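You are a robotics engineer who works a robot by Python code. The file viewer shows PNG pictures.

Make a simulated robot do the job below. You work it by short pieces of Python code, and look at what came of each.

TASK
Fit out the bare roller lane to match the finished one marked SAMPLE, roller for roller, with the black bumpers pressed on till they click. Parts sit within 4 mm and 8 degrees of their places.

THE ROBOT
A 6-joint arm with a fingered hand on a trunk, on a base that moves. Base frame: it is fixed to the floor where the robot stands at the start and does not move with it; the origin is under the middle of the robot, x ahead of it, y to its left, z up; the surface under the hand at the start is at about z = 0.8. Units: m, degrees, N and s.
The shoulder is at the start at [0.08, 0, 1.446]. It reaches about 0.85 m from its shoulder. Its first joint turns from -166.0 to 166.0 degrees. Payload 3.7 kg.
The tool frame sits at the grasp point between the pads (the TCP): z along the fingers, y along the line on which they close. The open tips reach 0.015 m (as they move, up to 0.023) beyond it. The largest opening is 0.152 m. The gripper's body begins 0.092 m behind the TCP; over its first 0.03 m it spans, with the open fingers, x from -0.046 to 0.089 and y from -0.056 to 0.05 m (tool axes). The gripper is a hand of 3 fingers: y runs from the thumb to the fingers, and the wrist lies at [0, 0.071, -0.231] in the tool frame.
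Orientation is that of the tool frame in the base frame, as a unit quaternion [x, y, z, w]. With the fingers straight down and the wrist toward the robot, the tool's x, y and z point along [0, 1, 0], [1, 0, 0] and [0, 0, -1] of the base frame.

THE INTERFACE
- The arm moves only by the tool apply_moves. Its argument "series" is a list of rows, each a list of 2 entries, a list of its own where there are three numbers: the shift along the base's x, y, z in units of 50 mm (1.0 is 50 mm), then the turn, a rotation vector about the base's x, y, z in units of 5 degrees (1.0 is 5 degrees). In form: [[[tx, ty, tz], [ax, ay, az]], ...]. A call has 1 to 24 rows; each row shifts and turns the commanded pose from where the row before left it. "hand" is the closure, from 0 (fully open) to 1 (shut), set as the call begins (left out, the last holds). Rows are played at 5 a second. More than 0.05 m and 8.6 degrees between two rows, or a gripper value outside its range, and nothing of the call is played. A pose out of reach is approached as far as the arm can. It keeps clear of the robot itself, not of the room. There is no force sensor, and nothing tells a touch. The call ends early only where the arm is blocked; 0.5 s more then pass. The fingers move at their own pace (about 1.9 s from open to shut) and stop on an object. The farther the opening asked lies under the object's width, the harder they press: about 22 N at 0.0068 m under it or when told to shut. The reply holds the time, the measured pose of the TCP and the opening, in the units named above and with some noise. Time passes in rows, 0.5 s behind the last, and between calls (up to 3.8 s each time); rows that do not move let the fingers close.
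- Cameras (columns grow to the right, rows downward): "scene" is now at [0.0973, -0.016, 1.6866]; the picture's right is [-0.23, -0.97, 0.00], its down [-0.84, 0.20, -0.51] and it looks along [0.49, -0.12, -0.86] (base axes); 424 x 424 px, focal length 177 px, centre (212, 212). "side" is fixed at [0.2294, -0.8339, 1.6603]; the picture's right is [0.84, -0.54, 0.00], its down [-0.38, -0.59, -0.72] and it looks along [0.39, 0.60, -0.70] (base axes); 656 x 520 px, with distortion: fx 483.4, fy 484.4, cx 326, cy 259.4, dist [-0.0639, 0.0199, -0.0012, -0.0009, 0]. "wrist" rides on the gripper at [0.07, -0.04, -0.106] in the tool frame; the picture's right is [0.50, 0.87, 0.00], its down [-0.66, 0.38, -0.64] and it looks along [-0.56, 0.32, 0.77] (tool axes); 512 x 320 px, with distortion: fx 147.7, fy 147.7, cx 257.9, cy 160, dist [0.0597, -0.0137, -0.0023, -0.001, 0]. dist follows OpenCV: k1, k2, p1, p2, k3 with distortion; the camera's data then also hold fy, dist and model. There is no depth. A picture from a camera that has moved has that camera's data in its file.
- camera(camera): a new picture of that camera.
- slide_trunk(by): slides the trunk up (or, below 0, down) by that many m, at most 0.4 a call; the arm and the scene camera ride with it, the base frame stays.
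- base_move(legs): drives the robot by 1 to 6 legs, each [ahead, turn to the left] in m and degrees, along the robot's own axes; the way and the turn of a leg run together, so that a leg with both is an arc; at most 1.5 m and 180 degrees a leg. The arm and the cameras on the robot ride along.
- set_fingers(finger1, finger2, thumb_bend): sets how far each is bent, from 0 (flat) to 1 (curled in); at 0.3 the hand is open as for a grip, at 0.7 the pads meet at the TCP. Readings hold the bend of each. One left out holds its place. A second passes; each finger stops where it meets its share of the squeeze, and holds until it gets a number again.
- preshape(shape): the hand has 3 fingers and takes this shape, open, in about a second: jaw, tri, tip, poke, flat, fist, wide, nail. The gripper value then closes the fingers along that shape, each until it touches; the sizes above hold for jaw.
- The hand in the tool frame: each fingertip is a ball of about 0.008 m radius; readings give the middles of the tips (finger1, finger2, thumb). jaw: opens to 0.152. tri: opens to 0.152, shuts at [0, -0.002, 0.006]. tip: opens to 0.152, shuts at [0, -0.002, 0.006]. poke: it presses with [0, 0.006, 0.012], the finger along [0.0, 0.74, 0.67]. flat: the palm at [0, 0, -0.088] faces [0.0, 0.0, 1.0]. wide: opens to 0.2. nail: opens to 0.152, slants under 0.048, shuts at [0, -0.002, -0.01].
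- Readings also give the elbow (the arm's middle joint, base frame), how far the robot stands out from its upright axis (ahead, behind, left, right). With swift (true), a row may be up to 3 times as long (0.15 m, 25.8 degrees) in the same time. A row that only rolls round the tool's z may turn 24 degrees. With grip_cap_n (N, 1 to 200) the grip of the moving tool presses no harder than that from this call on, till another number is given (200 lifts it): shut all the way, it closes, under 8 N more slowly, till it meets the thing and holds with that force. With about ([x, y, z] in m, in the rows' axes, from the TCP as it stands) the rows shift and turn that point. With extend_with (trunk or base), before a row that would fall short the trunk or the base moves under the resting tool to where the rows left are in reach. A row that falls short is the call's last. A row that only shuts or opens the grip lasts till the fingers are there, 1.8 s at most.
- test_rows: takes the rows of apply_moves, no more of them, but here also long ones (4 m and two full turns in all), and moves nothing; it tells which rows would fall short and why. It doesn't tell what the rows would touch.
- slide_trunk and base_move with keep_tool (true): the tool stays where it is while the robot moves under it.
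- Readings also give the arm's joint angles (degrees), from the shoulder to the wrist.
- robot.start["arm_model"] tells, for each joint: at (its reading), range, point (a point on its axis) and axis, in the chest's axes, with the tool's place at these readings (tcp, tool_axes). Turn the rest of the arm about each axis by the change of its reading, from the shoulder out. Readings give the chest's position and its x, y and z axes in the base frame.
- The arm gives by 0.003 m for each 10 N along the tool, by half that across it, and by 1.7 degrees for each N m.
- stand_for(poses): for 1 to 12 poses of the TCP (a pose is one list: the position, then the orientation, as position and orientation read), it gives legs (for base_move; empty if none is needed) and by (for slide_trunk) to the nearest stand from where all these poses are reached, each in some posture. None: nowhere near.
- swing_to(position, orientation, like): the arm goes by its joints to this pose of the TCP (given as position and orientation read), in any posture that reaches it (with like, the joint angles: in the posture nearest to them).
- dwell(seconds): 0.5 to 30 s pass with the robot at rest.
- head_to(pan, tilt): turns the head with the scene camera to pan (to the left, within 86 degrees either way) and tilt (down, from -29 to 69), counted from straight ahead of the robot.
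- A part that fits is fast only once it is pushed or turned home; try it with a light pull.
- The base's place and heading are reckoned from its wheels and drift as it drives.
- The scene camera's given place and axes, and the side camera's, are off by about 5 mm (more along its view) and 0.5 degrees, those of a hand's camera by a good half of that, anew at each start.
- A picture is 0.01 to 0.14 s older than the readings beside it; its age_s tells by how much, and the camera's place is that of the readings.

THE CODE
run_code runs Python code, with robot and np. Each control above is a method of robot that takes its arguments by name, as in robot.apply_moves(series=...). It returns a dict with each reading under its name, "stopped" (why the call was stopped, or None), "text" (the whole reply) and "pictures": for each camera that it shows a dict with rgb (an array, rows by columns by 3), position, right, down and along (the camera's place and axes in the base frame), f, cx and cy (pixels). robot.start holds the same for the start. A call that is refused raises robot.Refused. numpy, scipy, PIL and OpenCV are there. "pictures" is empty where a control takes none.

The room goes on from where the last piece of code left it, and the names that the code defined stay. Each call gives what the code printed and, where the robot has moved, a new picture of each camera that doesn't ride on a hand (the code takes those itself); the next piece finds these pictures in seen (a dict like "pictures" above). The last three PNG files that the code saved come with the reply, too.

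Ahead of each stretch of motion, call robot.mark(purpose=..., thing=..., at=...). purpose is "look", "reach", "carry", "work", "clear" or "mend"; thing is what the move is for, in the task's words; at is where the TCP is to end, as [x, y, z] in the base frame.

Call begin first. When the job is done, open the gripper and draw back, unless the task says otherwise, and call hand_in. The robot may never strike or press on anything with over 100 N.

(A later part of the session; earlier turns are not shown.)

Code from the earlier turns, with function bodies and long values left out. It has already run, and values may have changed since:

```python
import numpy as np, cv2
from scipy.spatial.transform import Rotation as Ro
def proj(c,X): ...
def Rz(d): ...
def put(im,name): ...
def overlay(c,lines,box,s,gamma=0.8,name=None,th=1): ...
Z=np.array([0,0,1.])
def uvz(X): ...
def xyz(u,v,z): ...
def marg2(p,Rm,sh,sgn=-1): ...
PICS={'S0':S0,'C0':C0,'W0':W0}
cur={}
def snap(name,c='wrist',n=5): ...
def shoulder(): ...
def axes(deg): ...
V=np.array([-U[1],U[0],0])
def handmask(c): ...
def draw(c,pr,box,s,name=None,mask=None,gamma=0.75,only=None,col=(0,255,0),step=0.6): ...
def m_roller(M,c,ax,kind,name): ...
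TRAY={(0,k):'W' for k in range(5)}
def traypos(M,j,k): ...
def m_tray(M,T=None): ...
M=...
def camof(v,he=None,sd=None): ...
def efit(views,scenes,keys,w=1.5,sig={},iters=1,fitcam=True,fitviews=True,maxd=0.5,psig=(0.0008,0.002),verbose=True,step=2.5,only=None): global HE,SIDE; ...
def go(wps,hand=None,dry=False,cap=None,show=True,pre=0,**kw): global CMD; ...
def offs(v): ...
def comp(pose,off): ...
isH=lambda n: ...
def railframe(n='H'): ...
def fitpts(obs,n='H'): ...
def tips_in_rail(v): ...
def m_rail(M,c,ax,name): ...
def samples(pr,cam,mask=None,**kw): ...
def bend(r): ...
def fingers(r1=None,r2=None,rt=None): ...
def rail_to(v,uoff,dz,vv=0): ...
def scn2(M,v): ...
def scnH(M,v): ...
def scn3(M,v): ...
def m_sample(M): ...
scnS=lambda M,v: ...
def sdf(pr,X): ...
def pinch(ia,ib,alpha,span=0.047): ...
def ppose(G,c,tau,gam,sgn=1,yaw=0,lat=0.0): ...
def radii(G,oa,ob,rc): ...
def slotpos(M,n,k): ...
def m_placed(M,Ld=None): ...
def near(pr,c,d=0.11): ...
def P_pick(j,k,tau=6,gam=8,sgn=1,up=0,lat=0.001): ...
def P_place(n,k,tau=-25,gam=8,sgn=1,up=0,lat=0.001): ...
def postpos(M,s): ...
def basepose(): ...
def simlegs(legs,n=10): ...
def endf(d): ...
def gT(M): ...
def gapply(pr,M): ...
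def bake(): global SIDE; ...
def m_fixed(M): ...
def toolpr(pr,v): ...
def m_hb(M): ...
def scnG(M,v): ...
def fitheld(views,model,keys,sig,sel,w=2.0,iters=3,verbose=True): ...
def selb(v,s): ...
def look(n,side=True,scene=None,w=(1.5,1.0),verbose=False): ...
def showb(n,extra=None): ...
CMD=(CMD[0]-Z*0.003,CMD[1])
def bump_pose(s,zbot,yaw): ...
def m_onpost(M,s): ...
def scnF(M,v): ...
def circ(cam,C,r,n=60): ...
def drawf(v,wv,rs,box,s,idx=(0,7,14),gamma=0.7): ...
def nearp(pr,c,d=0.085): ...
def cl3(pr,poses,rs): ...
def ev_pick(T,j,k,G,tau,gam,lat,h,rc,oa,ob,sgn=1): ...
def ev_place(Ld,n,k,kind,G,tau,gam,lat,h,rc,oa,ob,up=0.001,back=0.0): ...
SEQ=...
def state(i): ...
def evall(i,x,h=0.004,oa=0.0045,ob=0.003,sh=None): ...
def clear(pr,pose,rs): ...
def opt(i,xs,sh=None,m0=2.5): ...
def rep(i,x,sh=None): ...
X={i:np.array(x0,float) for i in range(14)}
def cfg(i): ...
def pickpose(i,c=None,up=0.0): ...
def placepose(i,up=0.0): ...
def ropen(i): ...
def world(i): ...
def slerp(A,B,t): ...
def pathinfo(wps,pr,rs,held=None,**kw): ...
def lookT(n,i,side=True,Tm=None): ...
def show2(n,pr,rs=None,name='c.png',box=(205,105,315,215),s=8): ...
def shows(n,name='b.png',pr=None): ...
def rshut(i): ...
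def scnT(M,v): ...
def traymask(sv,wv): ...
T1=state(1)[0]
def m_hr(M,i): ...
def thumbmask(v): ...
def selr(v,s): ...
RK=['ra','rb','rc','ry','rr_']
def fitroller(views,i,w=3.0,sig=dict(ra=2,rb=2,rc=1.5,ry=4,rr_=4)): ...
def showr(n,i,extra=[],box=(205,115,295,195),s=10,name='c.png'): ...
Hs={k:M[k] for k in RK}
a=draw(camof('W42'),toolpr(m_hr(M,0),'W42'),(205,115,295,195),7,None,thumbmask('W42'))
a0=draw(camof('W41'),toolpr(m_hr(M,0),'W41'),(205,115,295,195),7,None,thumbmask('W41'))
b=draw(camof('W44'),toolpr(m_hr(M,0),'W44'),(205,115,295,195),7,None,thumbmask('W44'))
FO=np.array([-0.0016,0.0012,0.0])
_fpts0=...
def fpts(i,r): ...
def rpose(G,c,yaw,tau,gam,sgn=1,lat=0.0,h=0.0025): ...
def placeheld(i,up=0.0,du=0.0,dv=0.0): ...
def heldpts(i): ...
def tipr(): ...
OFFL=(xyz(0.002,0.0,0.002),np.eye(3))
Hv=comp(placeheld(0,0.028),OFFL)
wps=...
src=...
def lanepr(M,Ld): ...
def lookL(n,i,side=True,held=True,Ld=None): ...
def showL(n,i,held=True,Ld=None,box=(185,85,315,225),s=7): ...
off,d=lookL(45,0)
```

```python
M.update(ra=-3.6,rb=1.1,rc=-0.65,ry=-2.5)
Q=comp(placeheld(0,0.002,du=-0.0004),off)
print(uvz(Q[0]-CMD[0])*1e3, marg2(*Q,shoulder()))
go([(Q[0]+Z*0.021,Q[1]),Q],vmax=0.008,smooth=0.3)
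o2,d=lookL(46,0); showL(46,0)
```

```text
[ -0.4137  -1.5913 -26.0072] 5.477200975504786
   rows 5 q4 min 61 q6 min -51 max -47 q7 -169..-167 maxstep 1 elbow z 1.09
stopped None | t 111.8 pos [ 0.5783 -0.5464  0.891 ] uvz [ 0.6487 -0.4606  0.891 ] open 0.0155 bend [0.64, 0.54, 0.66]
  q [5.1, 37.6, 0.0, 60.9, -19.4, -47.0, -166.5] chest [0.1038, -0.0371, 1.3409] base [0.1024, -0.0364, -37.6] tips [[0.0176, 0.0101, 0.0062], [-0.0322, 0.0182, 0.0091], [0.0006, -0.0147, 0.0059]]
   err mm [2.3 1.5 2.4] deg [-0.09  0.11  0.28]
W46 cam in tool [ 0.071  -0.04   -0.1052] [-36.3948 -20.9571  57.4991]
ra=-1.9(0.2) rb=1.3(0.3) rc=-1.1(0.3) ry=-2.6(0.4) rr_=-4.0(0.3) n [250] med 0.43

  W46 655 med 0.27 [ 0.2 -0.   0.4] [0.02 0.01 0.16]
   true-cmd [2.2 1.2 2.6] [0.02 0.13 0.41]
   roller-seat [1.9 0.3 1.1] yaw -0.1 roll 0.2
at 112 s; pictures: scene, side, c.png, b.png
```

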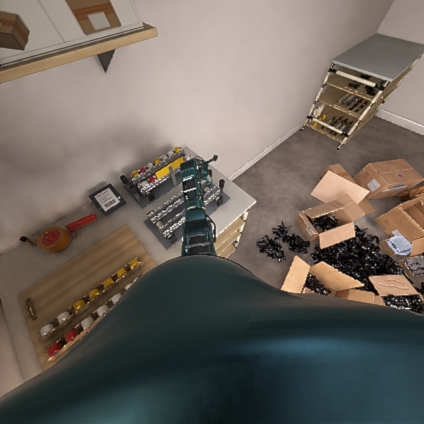

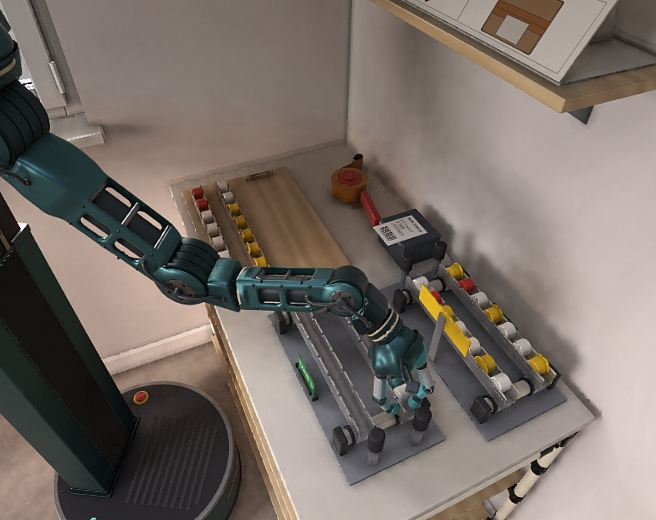

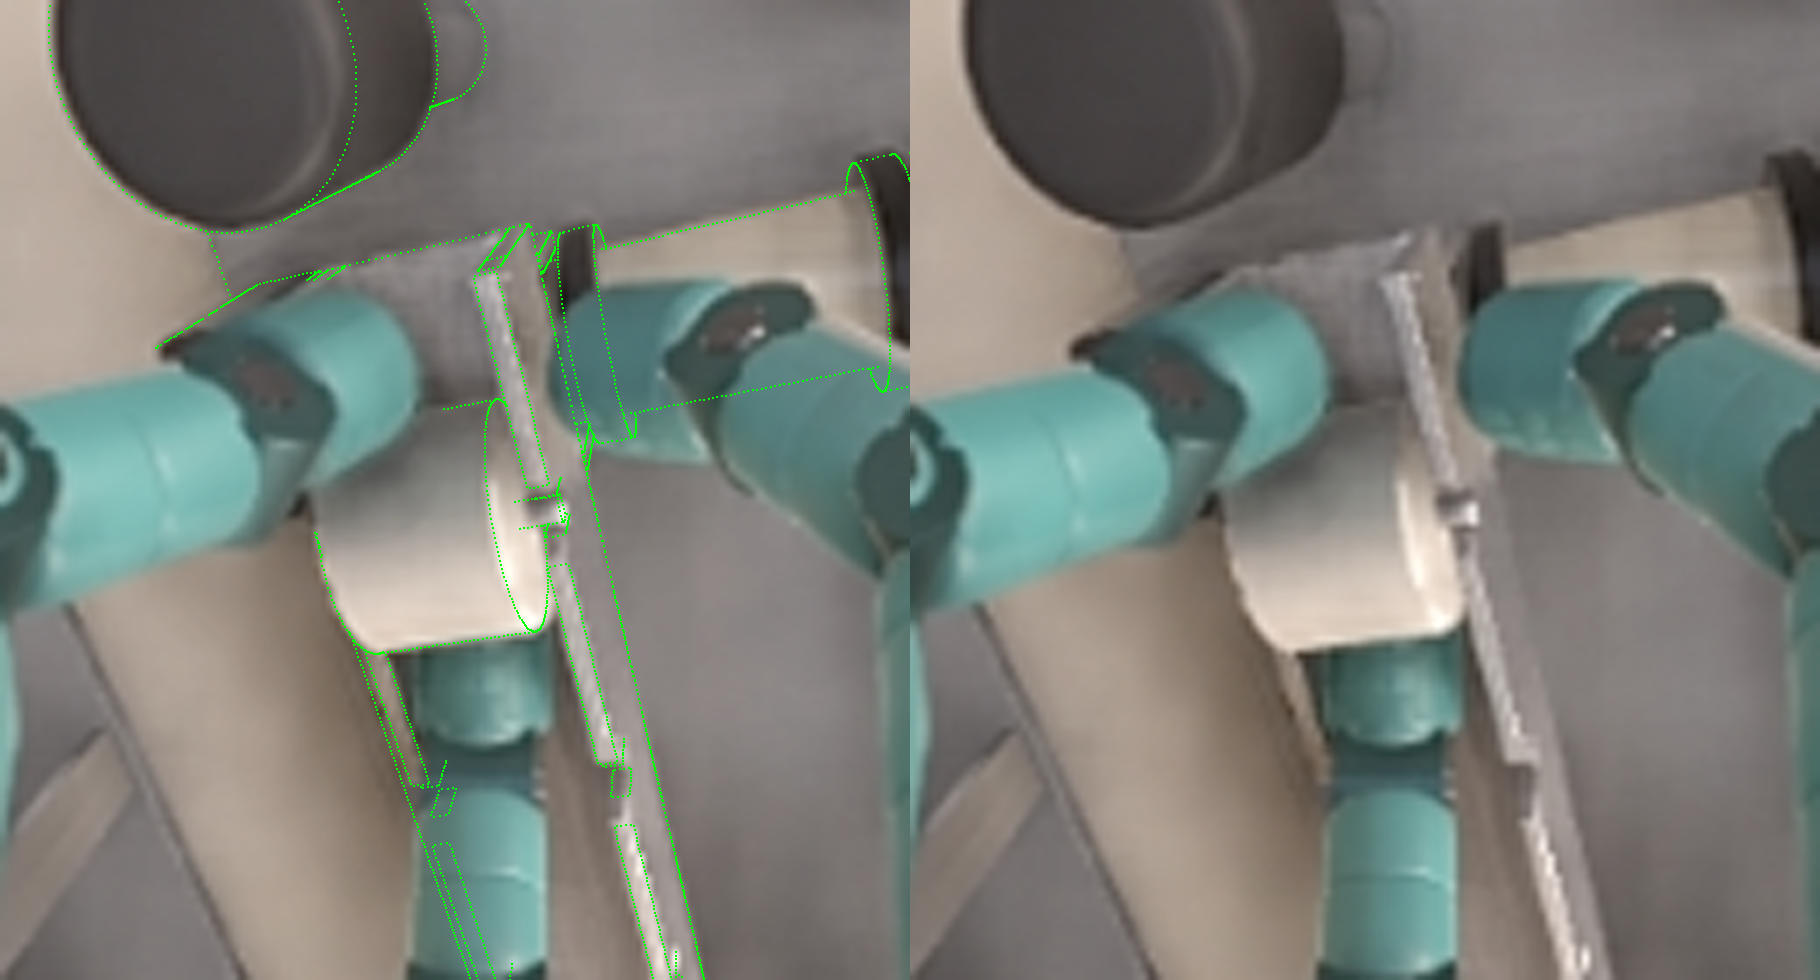

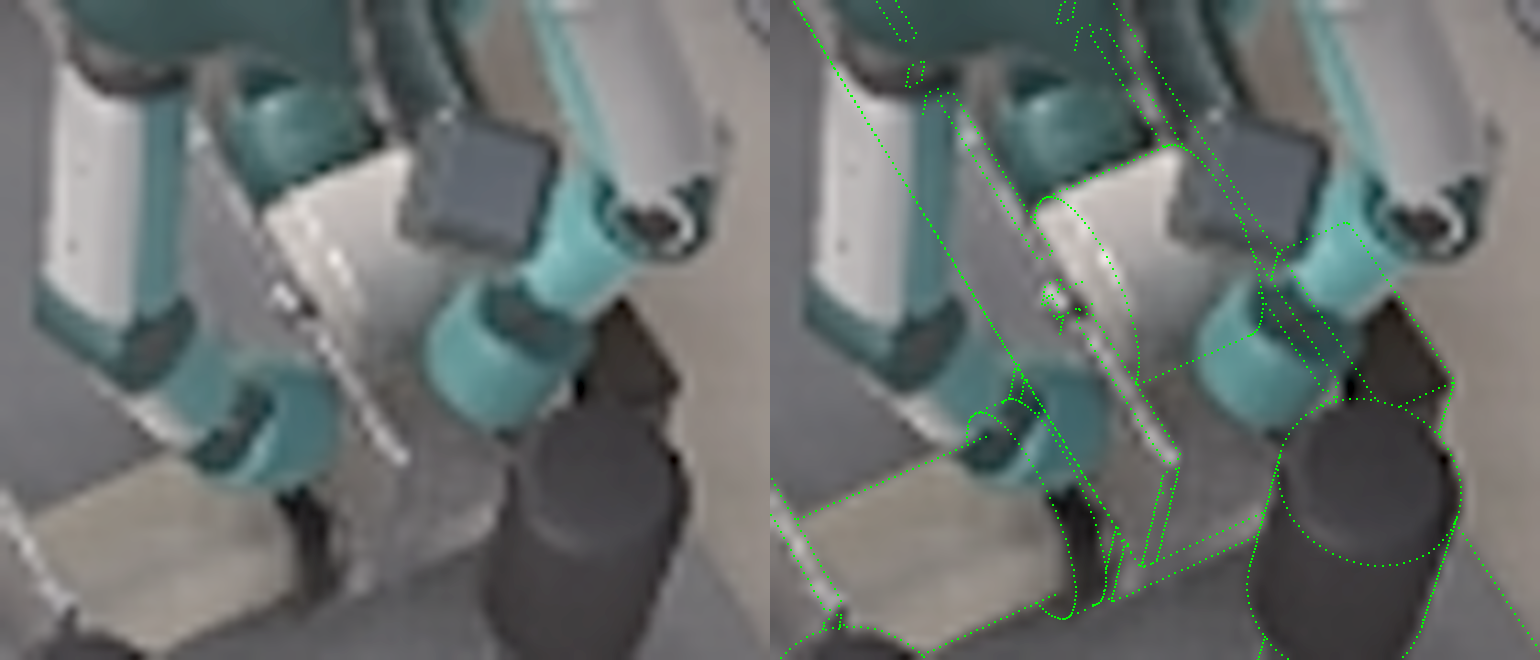

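```python
robot.mark(purpose='clear',thing='white roller',at=(CMD[0]+Z*0.04).tolist())
fingers(None,0.0412,0.0205)
o2,d=lookL(47,0); showL(47,0)
```

```text
stopped None | t 113.2 pos [ 0.5787 -0.5475  0.8896] uvz [ 0.6493 -0.4616  0.8896] open 0.0204 bend [0.64, 0.52, 0.64]
  q [5.1, 37.6, 0.0, 60.9, -19.4, -46.9, -166.5] chest [0.1038, -0.0374, 1.3409] base [0.1024, -0.0364, -37.6] tips [[0.0176, 0.0101, 0.0062], [-0.0362, 0.0216, 0.0091], [-0.0004, -0.0209, 0.0064]]
W47 cam in tool [ 0.0716 -0.0396 -0.1072] [-36.3277 -20.9866  57.5447]
ra=-2.2(0.2) rb=0.8(0.3) rc=-2.1(0.3) ry=-6.8(0.3) rr_=-9.7(0.3) n [245] med 0.52

  W47 644 med 0.25 [-0.2  0.2  1.2] [0.   0.01 0.14]
   true-cmd [2.  0.5 2.9] [-0.03  0.1   0.36]
   roller-seat [ 1.3 -1.3  0.6] yaw -2.6 roll -6.5
at 113 s; pictures: scene, side, c.png, b.png
```

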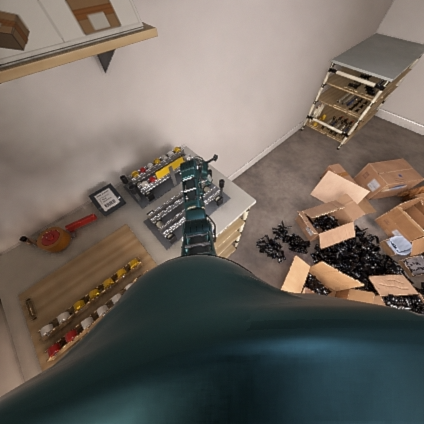

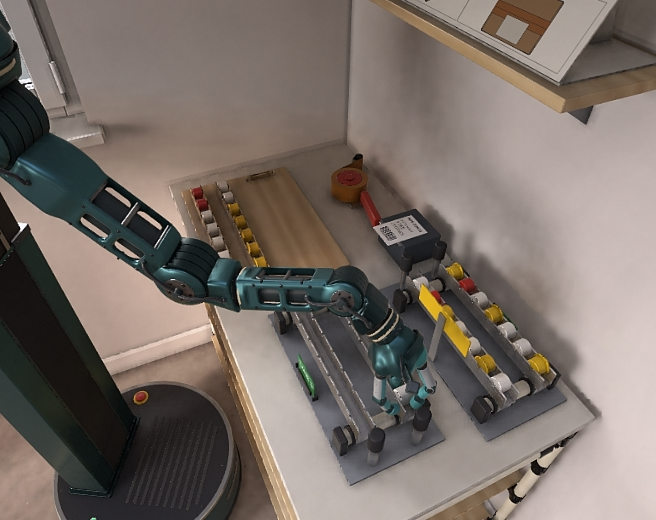

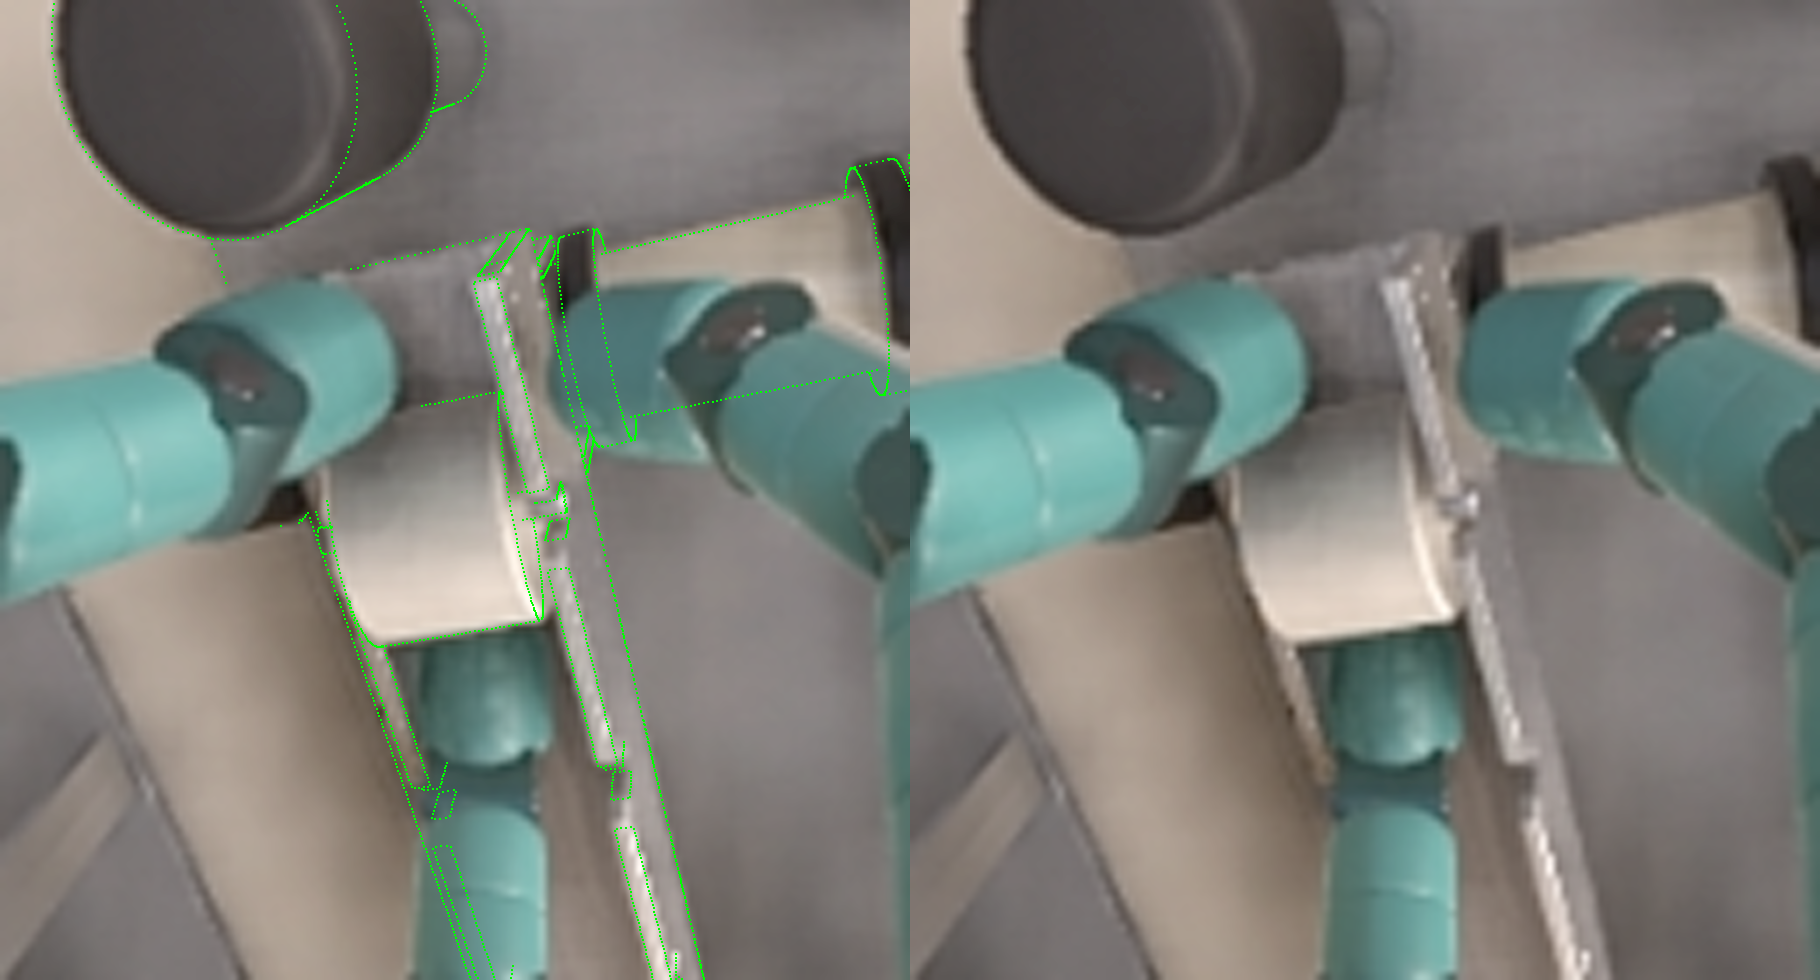

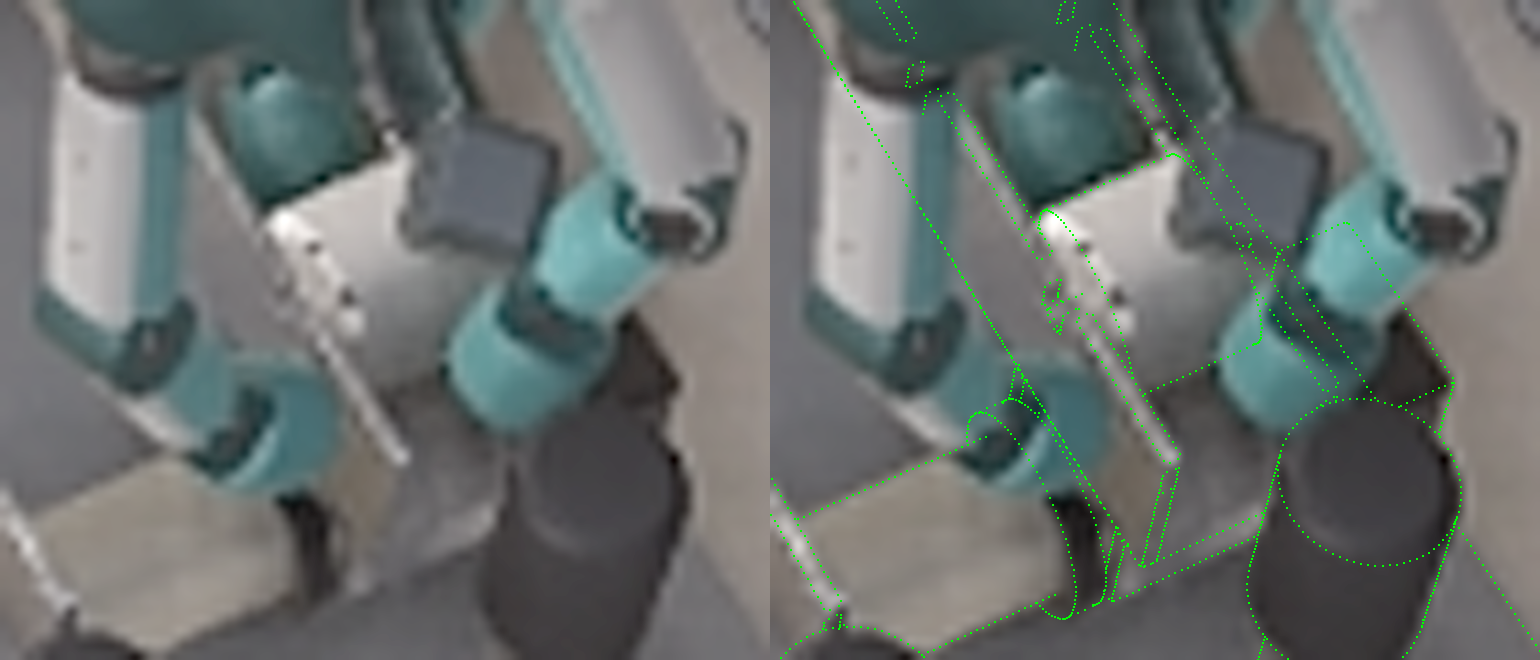

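```python
src='''
def m_free(M,n,k,kind,p='f'):
    c,ax=slotpos(M,n,k); Rr=Ro.from_rotvec(np.radians(Z*M[p+'yw']+ax[1]*M[p+'rl'])).as_matrix()
    return m_roller(M,c+(M[p+'du']*ax[0]+M[p+'dv']*ax[1]+M[p+'dz']*Z)*1e-3,ax@Rr.T,kind,'free')
FK=['fdu','fdv','fdz','fyw','frl']
def fitfree(views,n,k,kind,Ld,init=(0,0,0,0,0),w=1.5,verbose=True):
    M.update(dict(zip(FK,init))); base=lanepr(M,{a:b for a,b in Ld.items() if a!=(n,k)})
    sc=lambda M,v:base+m_free(M,n,k,kind)
    for ww in (w,1.0): efit(views,sc,FK,w=ww,fitcam=False,fitviews=False,iters=2,only=lambda nm:nm.startswith('free'),step=0.8,sig=dict(fdu=1.5,fdv=1.5,fdz=1.5,fyw=4,frl=4),verbose=verbose and ww==1.0)
    return np.array([M[a] for a in FK])
'''
open('lib12.py','a').write(src); exec(src)
for v in ('W46','W47'):
    PICS[v]['mask']=thumbmask(v)
    fitfree([v],'B',0,'W',{},init=(1,0,0,0,0))
pr=lanepr(M,{})+m_free(M,'B',0,'W'); pr0=lanepr(M,{('B',0):'W'})
box=(220,130,280,190)
put(np.hstack([draw(camof('W47'),pr,box,10,None,thumbmask('W47')),draw(camof('W47'),pr0,box,10,None,thumbmask('W47')),overlay(W47,[],box,10,0.9)]),'c.png'); shows(47,pr=pr0)
```

```text
fdu=0.9(0.4) fdv=-0.3(0.5) fdz=2.0(0.9) fyw=0.3(0.8) frl=2.6(1.0)
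  W46 176 med 0.13 [ 0.2 -0.   0.4] [0.02 0.01 0.16]
fdu=0.9(0.4) fdv=-1.0(0.5) fdz=-0.6(0.9) fyw=-3.0(0.8) frl=-0.4(1.0)
  W47 188 med 0.25 [-0.2  0.2  1.2] [0.   0.01 0.14]
at 113 s; pictures: c.png, b.png
```

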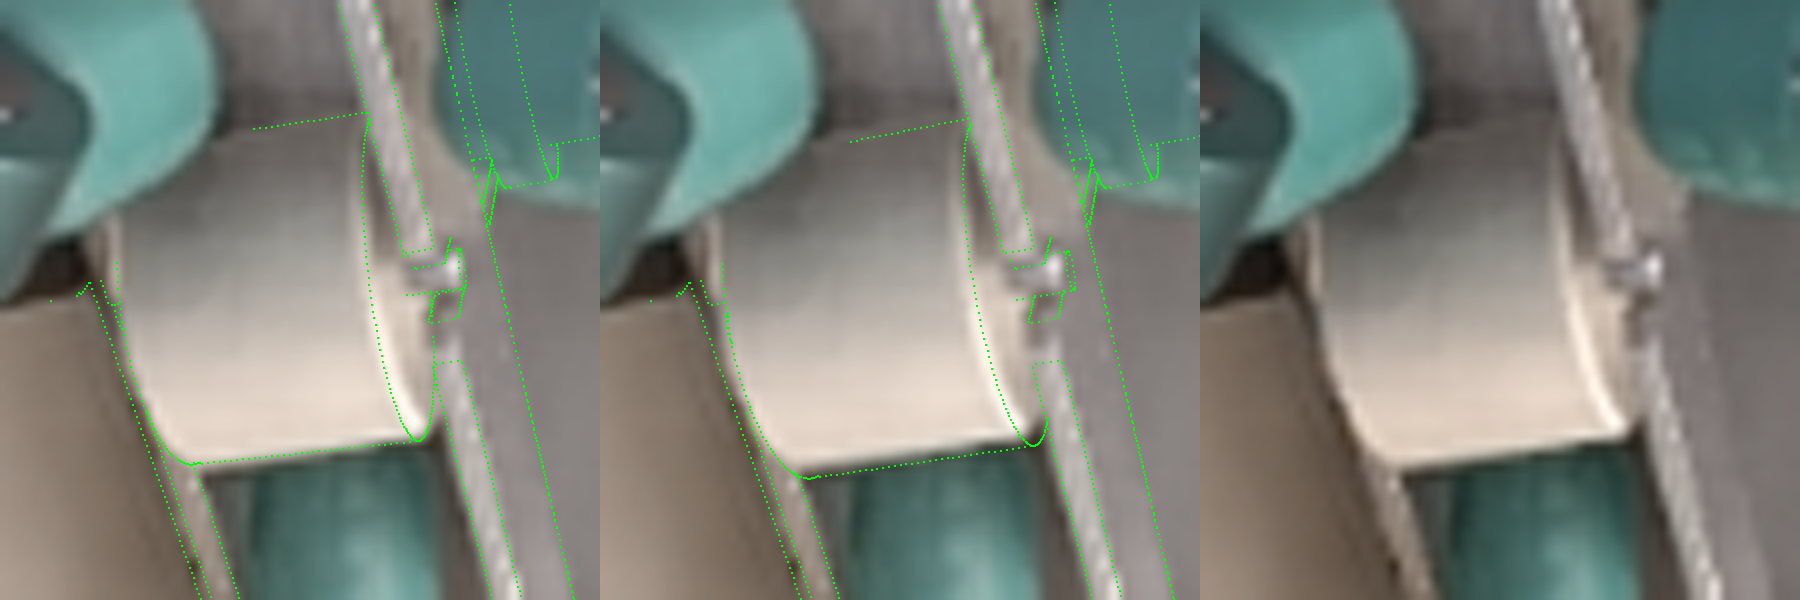

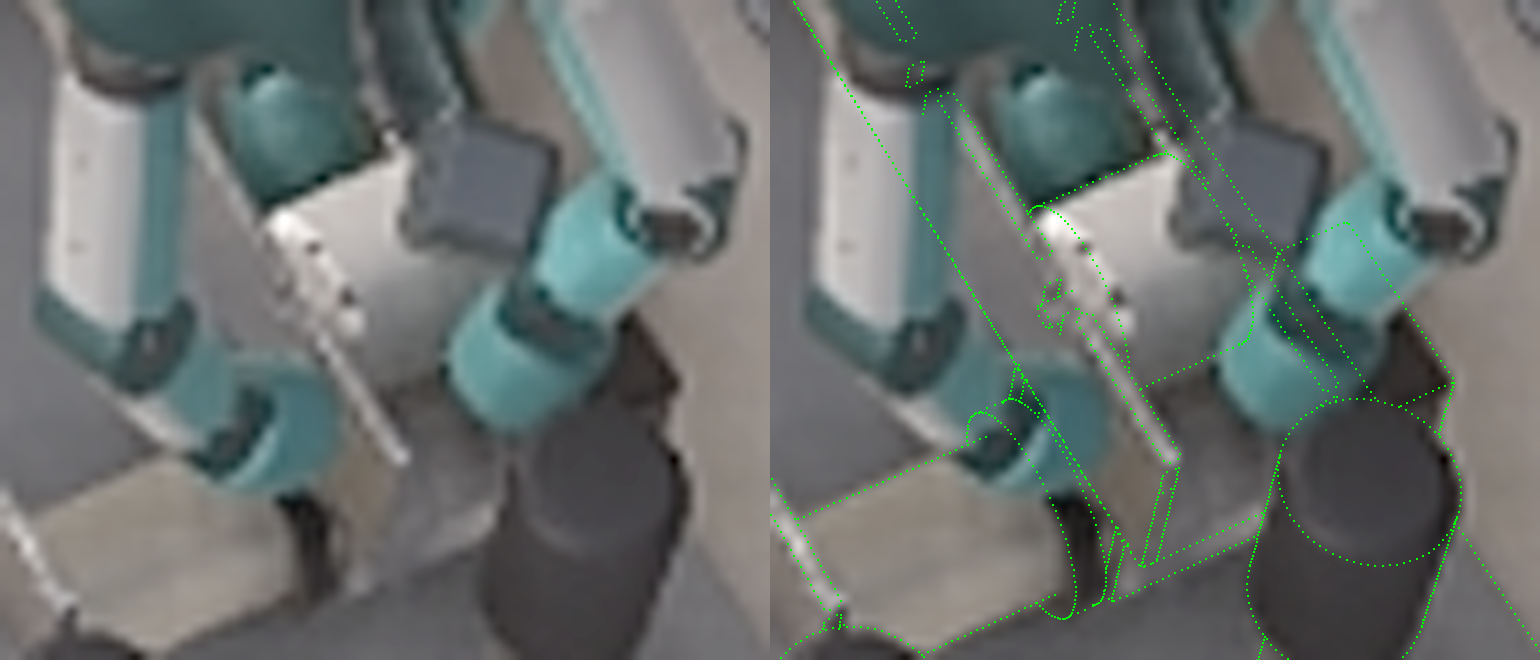

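```python
for v in ('W40','W41','W42','W43','W44','W45','W46','W47'):
    r=PICS[v]['r']; print(v,type(r),{k:r[k] for k in r if k in('time','bend','fingertips','opening')} if isinstance(r,dict) else r, PICS[v]['age_s'])
put(np.vstack([np.hstack([overlay(PICS[v],[],(165,112,285,215),4,0.75) for v in vs]) for vs in (('W41','W42','W43'),('W45','W46','W47'))]),'a.png')
```

```text
W40 <class 'dict'> {} 0.034
W41 <class 'dict'> {} 0.05
W42 <class 'dict'> {} 0.031
W43 <class 'dict'> {} 0.031
W44 <class 'dict'> {} 0.031
W45 <class 'dict'> {} 0.052
W46 <class 'dict'> {} 0.049
W47 <class 'dict'> {} 0.049
at 113 s; pictures: a.png
```

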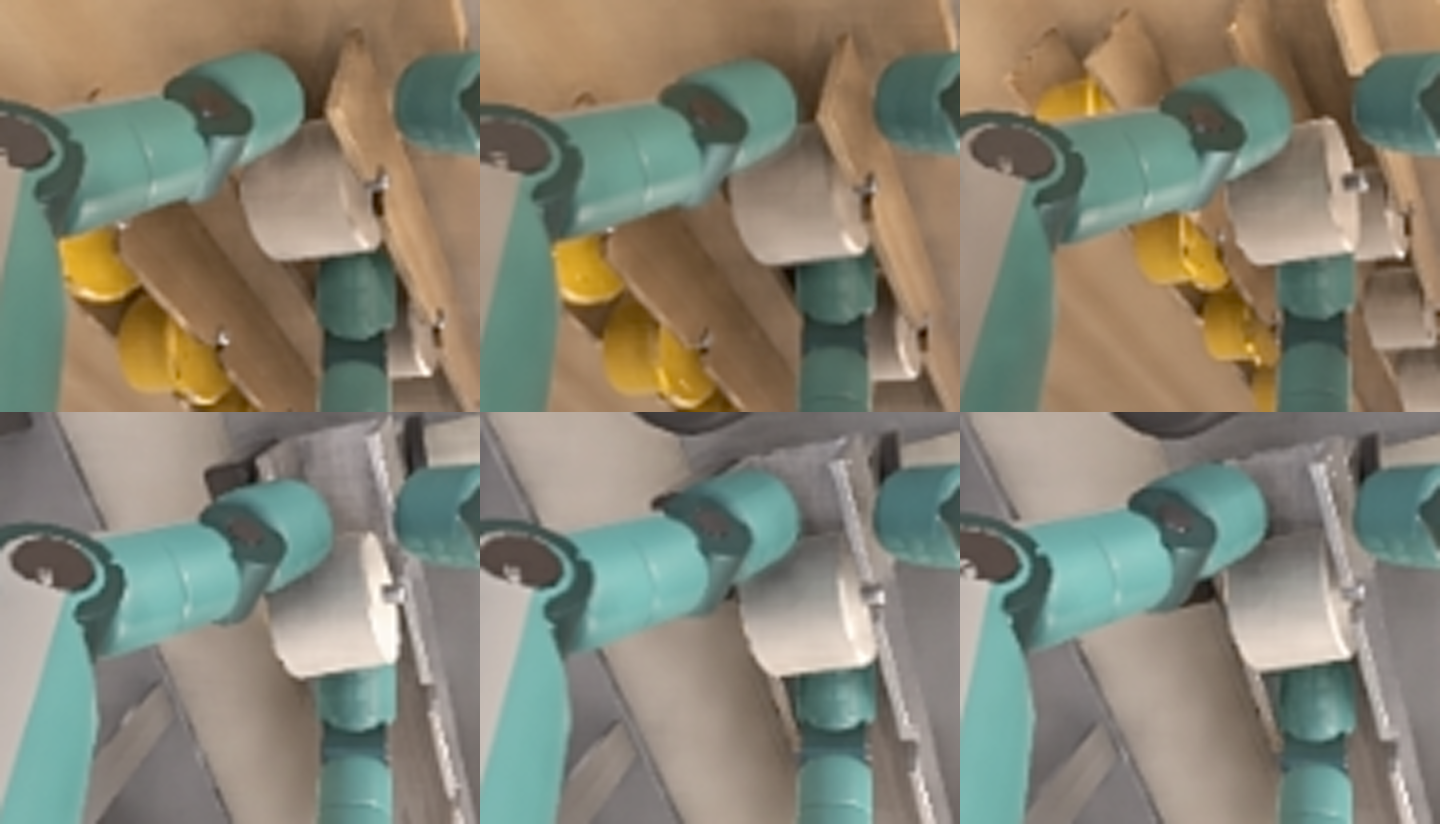

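```python
src='''
def wp_topick(i,up=0.019,off=None,uv=0.57,zv=0.935):
    Hv=comp(pickpose(i,up=up),OFFT if off is None else off); a=uvz(CMD[0]); b=uvz(Hv[0])
    v1=a[1]+0.055; v2=max(b[1]-0.07,v1+0.05)
    return [(CMD[0]+Z*0.014,CMD[1],0.35),(CMD[0]+Z*0.036,CMD[1],0.8),(xyz(a[0]*0.8+uv*0.2,v1,0.945),slerp(CMD[1],Hv[1],0.1)),
            (xyz(b[0]*0.6+0.4*max(uv,b[0]),v2,0.905 if v2>0 else 0.925),slerp(CMD[1],Hv[1],0.9)),(Hv[0]+Z*0.02,Hv[1],0.8),Hv+(0.35,)]
KW=dict(vmax=0.047,smooth=0.35)
'''
open('lib12.py','a').write(src); exec(src)
OFFT=(xyz(0.0,-0.002,0.0025),np.eye(3))
for i in (1,3,4,6,8,9,11,12): X[i][4]=max(X[i][4],0.7)
wps=wp_topick(1)
pathinfo(wps,world(1),tipr(),**KW); print(len(wps))
hp,hR=camof('W47')['hand']; pr=m_free(M,'B',0,'W')
print([ [round(a[0],1) for a in clear(pr,(hp+Z*z,hR),tipr())] for z in (0,0.003,0.006,0.009,0.012)])
```

```text
arm [5, 3, 3, 6, 9, 13, 17, 18, 17, 16, 16, 15, 12, 9, 6, 5, 4, 4, 5, 6, 8, 11, 12]
   clear [3, 18, 33, 37, 36, 37, 37, 34, 34, 39, 67, 59, 51, 49, 50, 45, 43, 42, 41, 26, 23, 12, 7]
6
[[7.8, 4.2, 3.8], [8.2, 4.3, 5.4], [8.9, 4.7, 7.3], [9.9, 5.4, 9.3], [11.1, 6.3, 11.4]]
at 113 s; pictures: none, as the robot has not moved
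```

```python
robot.mark(purpose='reach',thing='red roller',at=pickpose(1)[0].tolist())
go(wps,**KW)
off=lookT(48,1); T=state(1)[0]; show2(48,m_tray(M,T),box=(195,95,325,225),s=7)
c=camof('S48'); x,y=proj(c,slotpos(M,'B',0)[0]).astype(int); box=(x-30,y-25,x+30,y+25)
put(np.hstack([overlay(c,[],box,12,0.8),draw(c,lanepr(M,{('B',0):'W'}),box,12)]),'b.png')
fitfree(['S48'],'B',0,'W',{})
```

```text
rows 23 q4 min 49 q6 min -111 max -49 q7 -169..-68 maxstep 12 elbow z 1.01
stopped None | t 118.1 pos [0.5142 0.294  0.8585] uvz [0.4683 0.3627 0.8585] open 0.0213 bend [0.64, 0.52, 0.63]
  q [-95.7, 42.2, 0.0, 49.2, -43.3, -102.9, -68.1] chest [0.1039, -0.0372, 1.3409] base [0.1024, -0.0364, -37.6] tips [[0.0176, 0.0101, 0.0062], [-0.0364, 0.021, 0.0066], [-0.0001, -0.0216, 0.007]]
   err mm [1.2 0.3 1.3] deg [-0.04 -0.09  0.2 ]
W48 cam in tool [ 0.0716 -0.0388 -0.1074] [-36.2693 -20.8036  57.4178]

  W48 591 med 0.25 [-1.4 -1.6  1.2] [-0.05 -0.05 -0.04]
   true-cmd [-1.4 -1.4  3. ] [-0.09 -0.08  0.2 ]
   true-wanted [-1.4  0.6 19.5] [-0.09 -0.08  0.2 ]
fdu=0.7(0.7) fdv=-1.0(0.7) fdz=-0.4(1.3) fyw=-1.8(1.8) frl=-3.5(2.3)
  S48 104 med 0.23 [0. 0. 0.] [0. 0. 0.]
at 118 s; pictures: scene, side, c.png, b.png
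```

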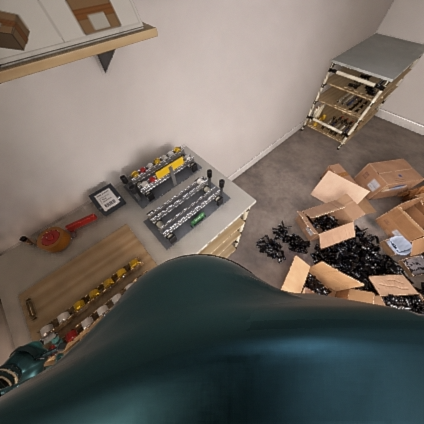

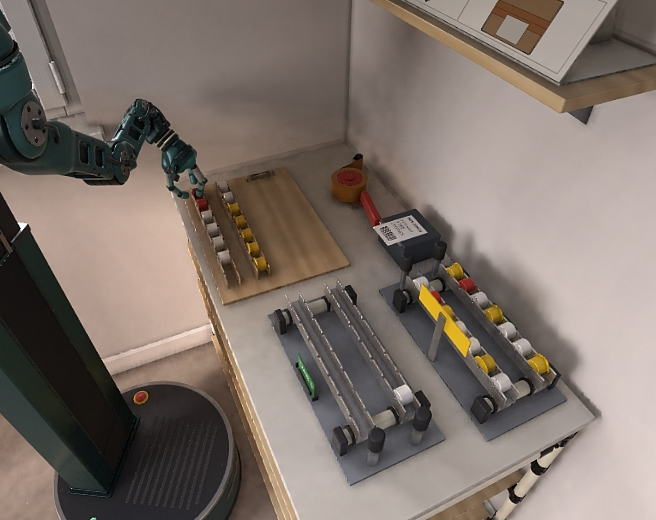

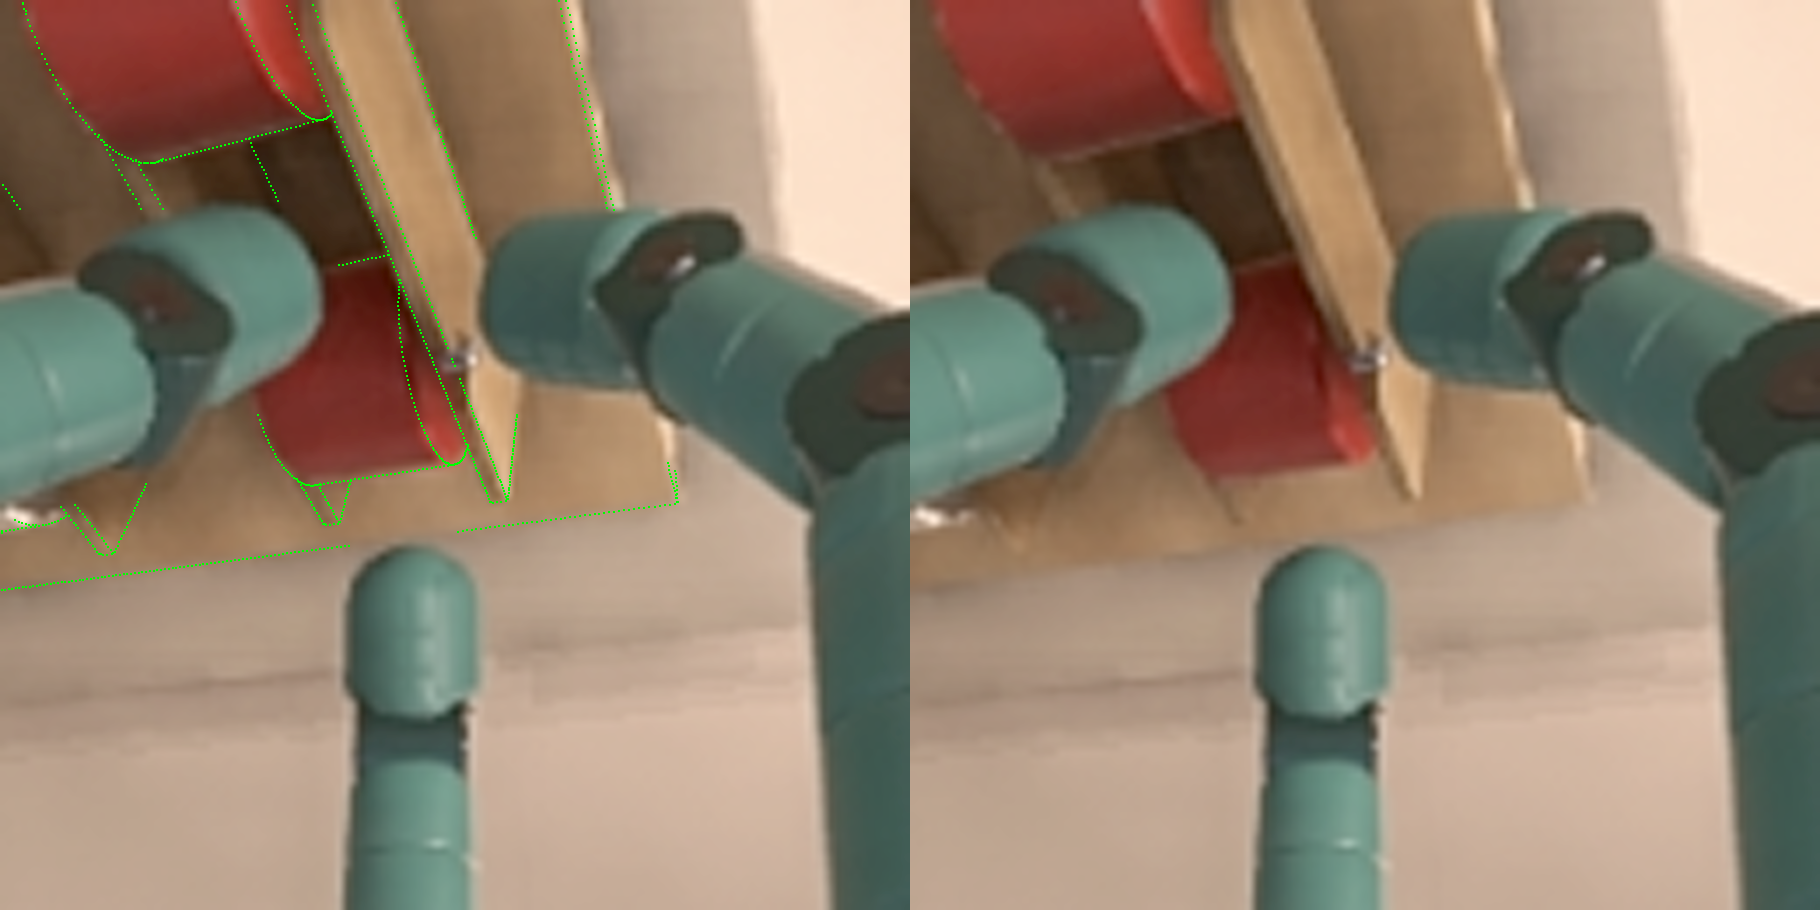

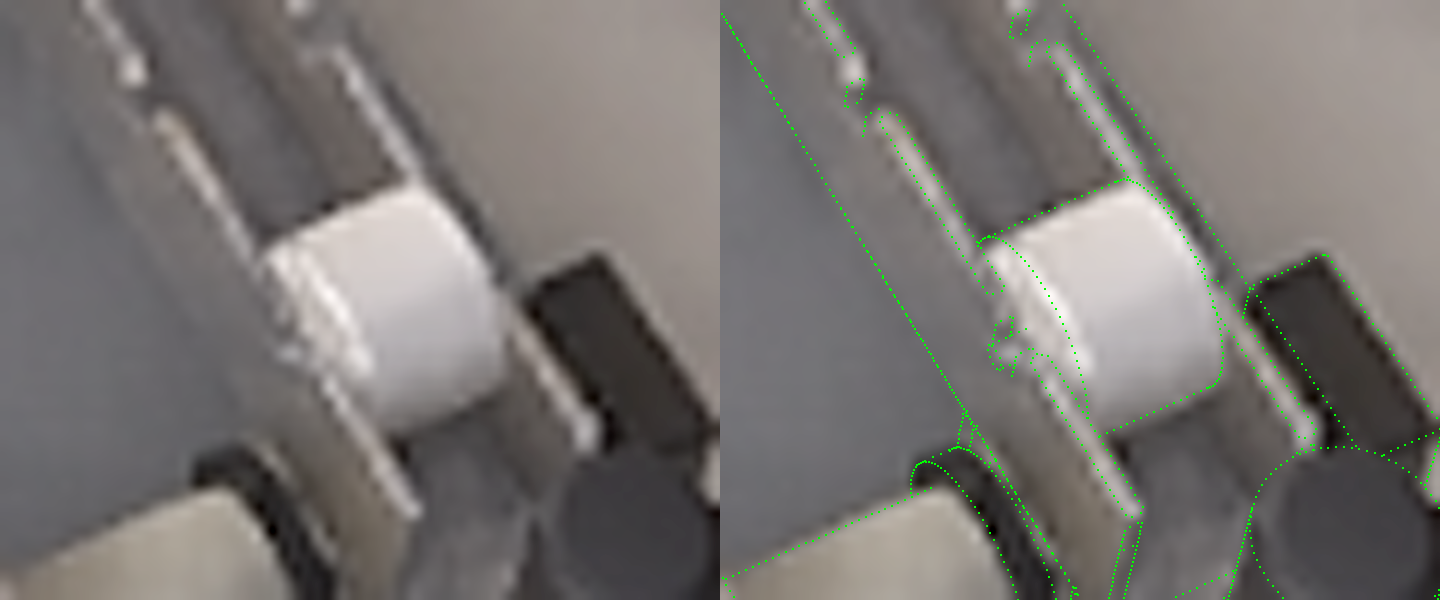

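```python
src='''
def m_tfree(M,i):
    (j,k),_,kind,sgn=SEQ[i]; ax=axes(M['tyaw']); Rr=Rz(M['fyw'])
    return m_roller(M,traypos(M,j,k)+(M['fdu']*ax[0]+M['fdv']*ax[1])*1e-3,ax@Rr.T,TRAY[(j,k)],'free')
def fittarget(v,i):
    M.update(fdu=0,fdv=0,fyw=0); base=m_tray(M,state(i+1)[0]); old=PICS[v].get('mask'); PICS[v]['mask']=thumbmask(v)|old
    for ww in (1.5,1.0): efit([v],lambda M,v:base+m_tfree(M,i),['fdu','fdv','fyw'],w=ww,fitcam=False,fitviews=False,iters=2,only=lambda nm:nm.startswith('free'),step=0.8,sig=dict(fdu=1.0,fdv=0.7,fyw=2),verbose=ww==1.0)
    PICS[v]['mask']=old; return m_tfree(M,i)[0][1]
def descend(i,off,c,dv=-0.0004):
    P=comp(pickpose(i,c+V*dv),off); h=CMD[0][2]-P[0][2]
    go([(P[0]+Z*h*0.65,P[1]),P],vmax=0.011,smooth=0.3)
def rshut(i):
    G=cfg(i)[0]; return None,G['ra']-0.0035,G['rb']-0.0003
'''
open('lib12.py','a').write(src); exec(src)
c=fittarget('W48',1); descend(1,off,c)
o2=lookT(49,1); print('vs roller',uvz(camof('W49')['hand'][0]-pickpose(1,c)[0])*1e3); show2(49,m_tray(M,T)); shows(49)
```

```text
fdu=-0.1(0.3) fdv=-0.9(0.3) fyw=-3.3(1.2)
  W48 107 med 0.24 [-1.4 -1.6  1.2] [-0.05 -0.05 -0.04]
   rows 3 q4 min 44 q6 min -102 max -99 q7 -67..-64 maxstep 3 elbow z 1.11
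stopped None | t 119.0 pos [0.5159 0.2926 0.839 ] uvz [0.4702 0.3616 0.839 ] open 0.0213 bend [0.64, 0.52, 0.63]
  q [-95.3, 43.3, 0.0, 42.8, -42.5, -99.1, -64.3] chest [0.104, -0.037, 1.3409] base [0.1024, -0.0364, -37.6] tips [[0.0176, 0.0101, 0.0062], [-0.0364, 0.021, 0.0066], [-0.0001, -0.0216, 0.007]]
   err mm [1.8 1.  1.2] deg [-0.14 -0.05 -0.21]
W49 cam in tool [ 0.0715 -0.0415 -0.1063] [-36.2909 -20.8638  57.32  ]

  W49 581 med 0.25 [-2.1 -0.8  1.3] [-0.01 -0.08  0.  ]
   true-cmd [-0.5 -0.9  2.6] [-0.15 -0.12 -0.12]
   true-wanted [ 0.8 -0.7 -0.4] [-0.05 -0.04 -0.32]
vs roller [ 0.9346  0.1336 -0.3866]
at 119 s; pictures: scene, side, c.png, b.png
```

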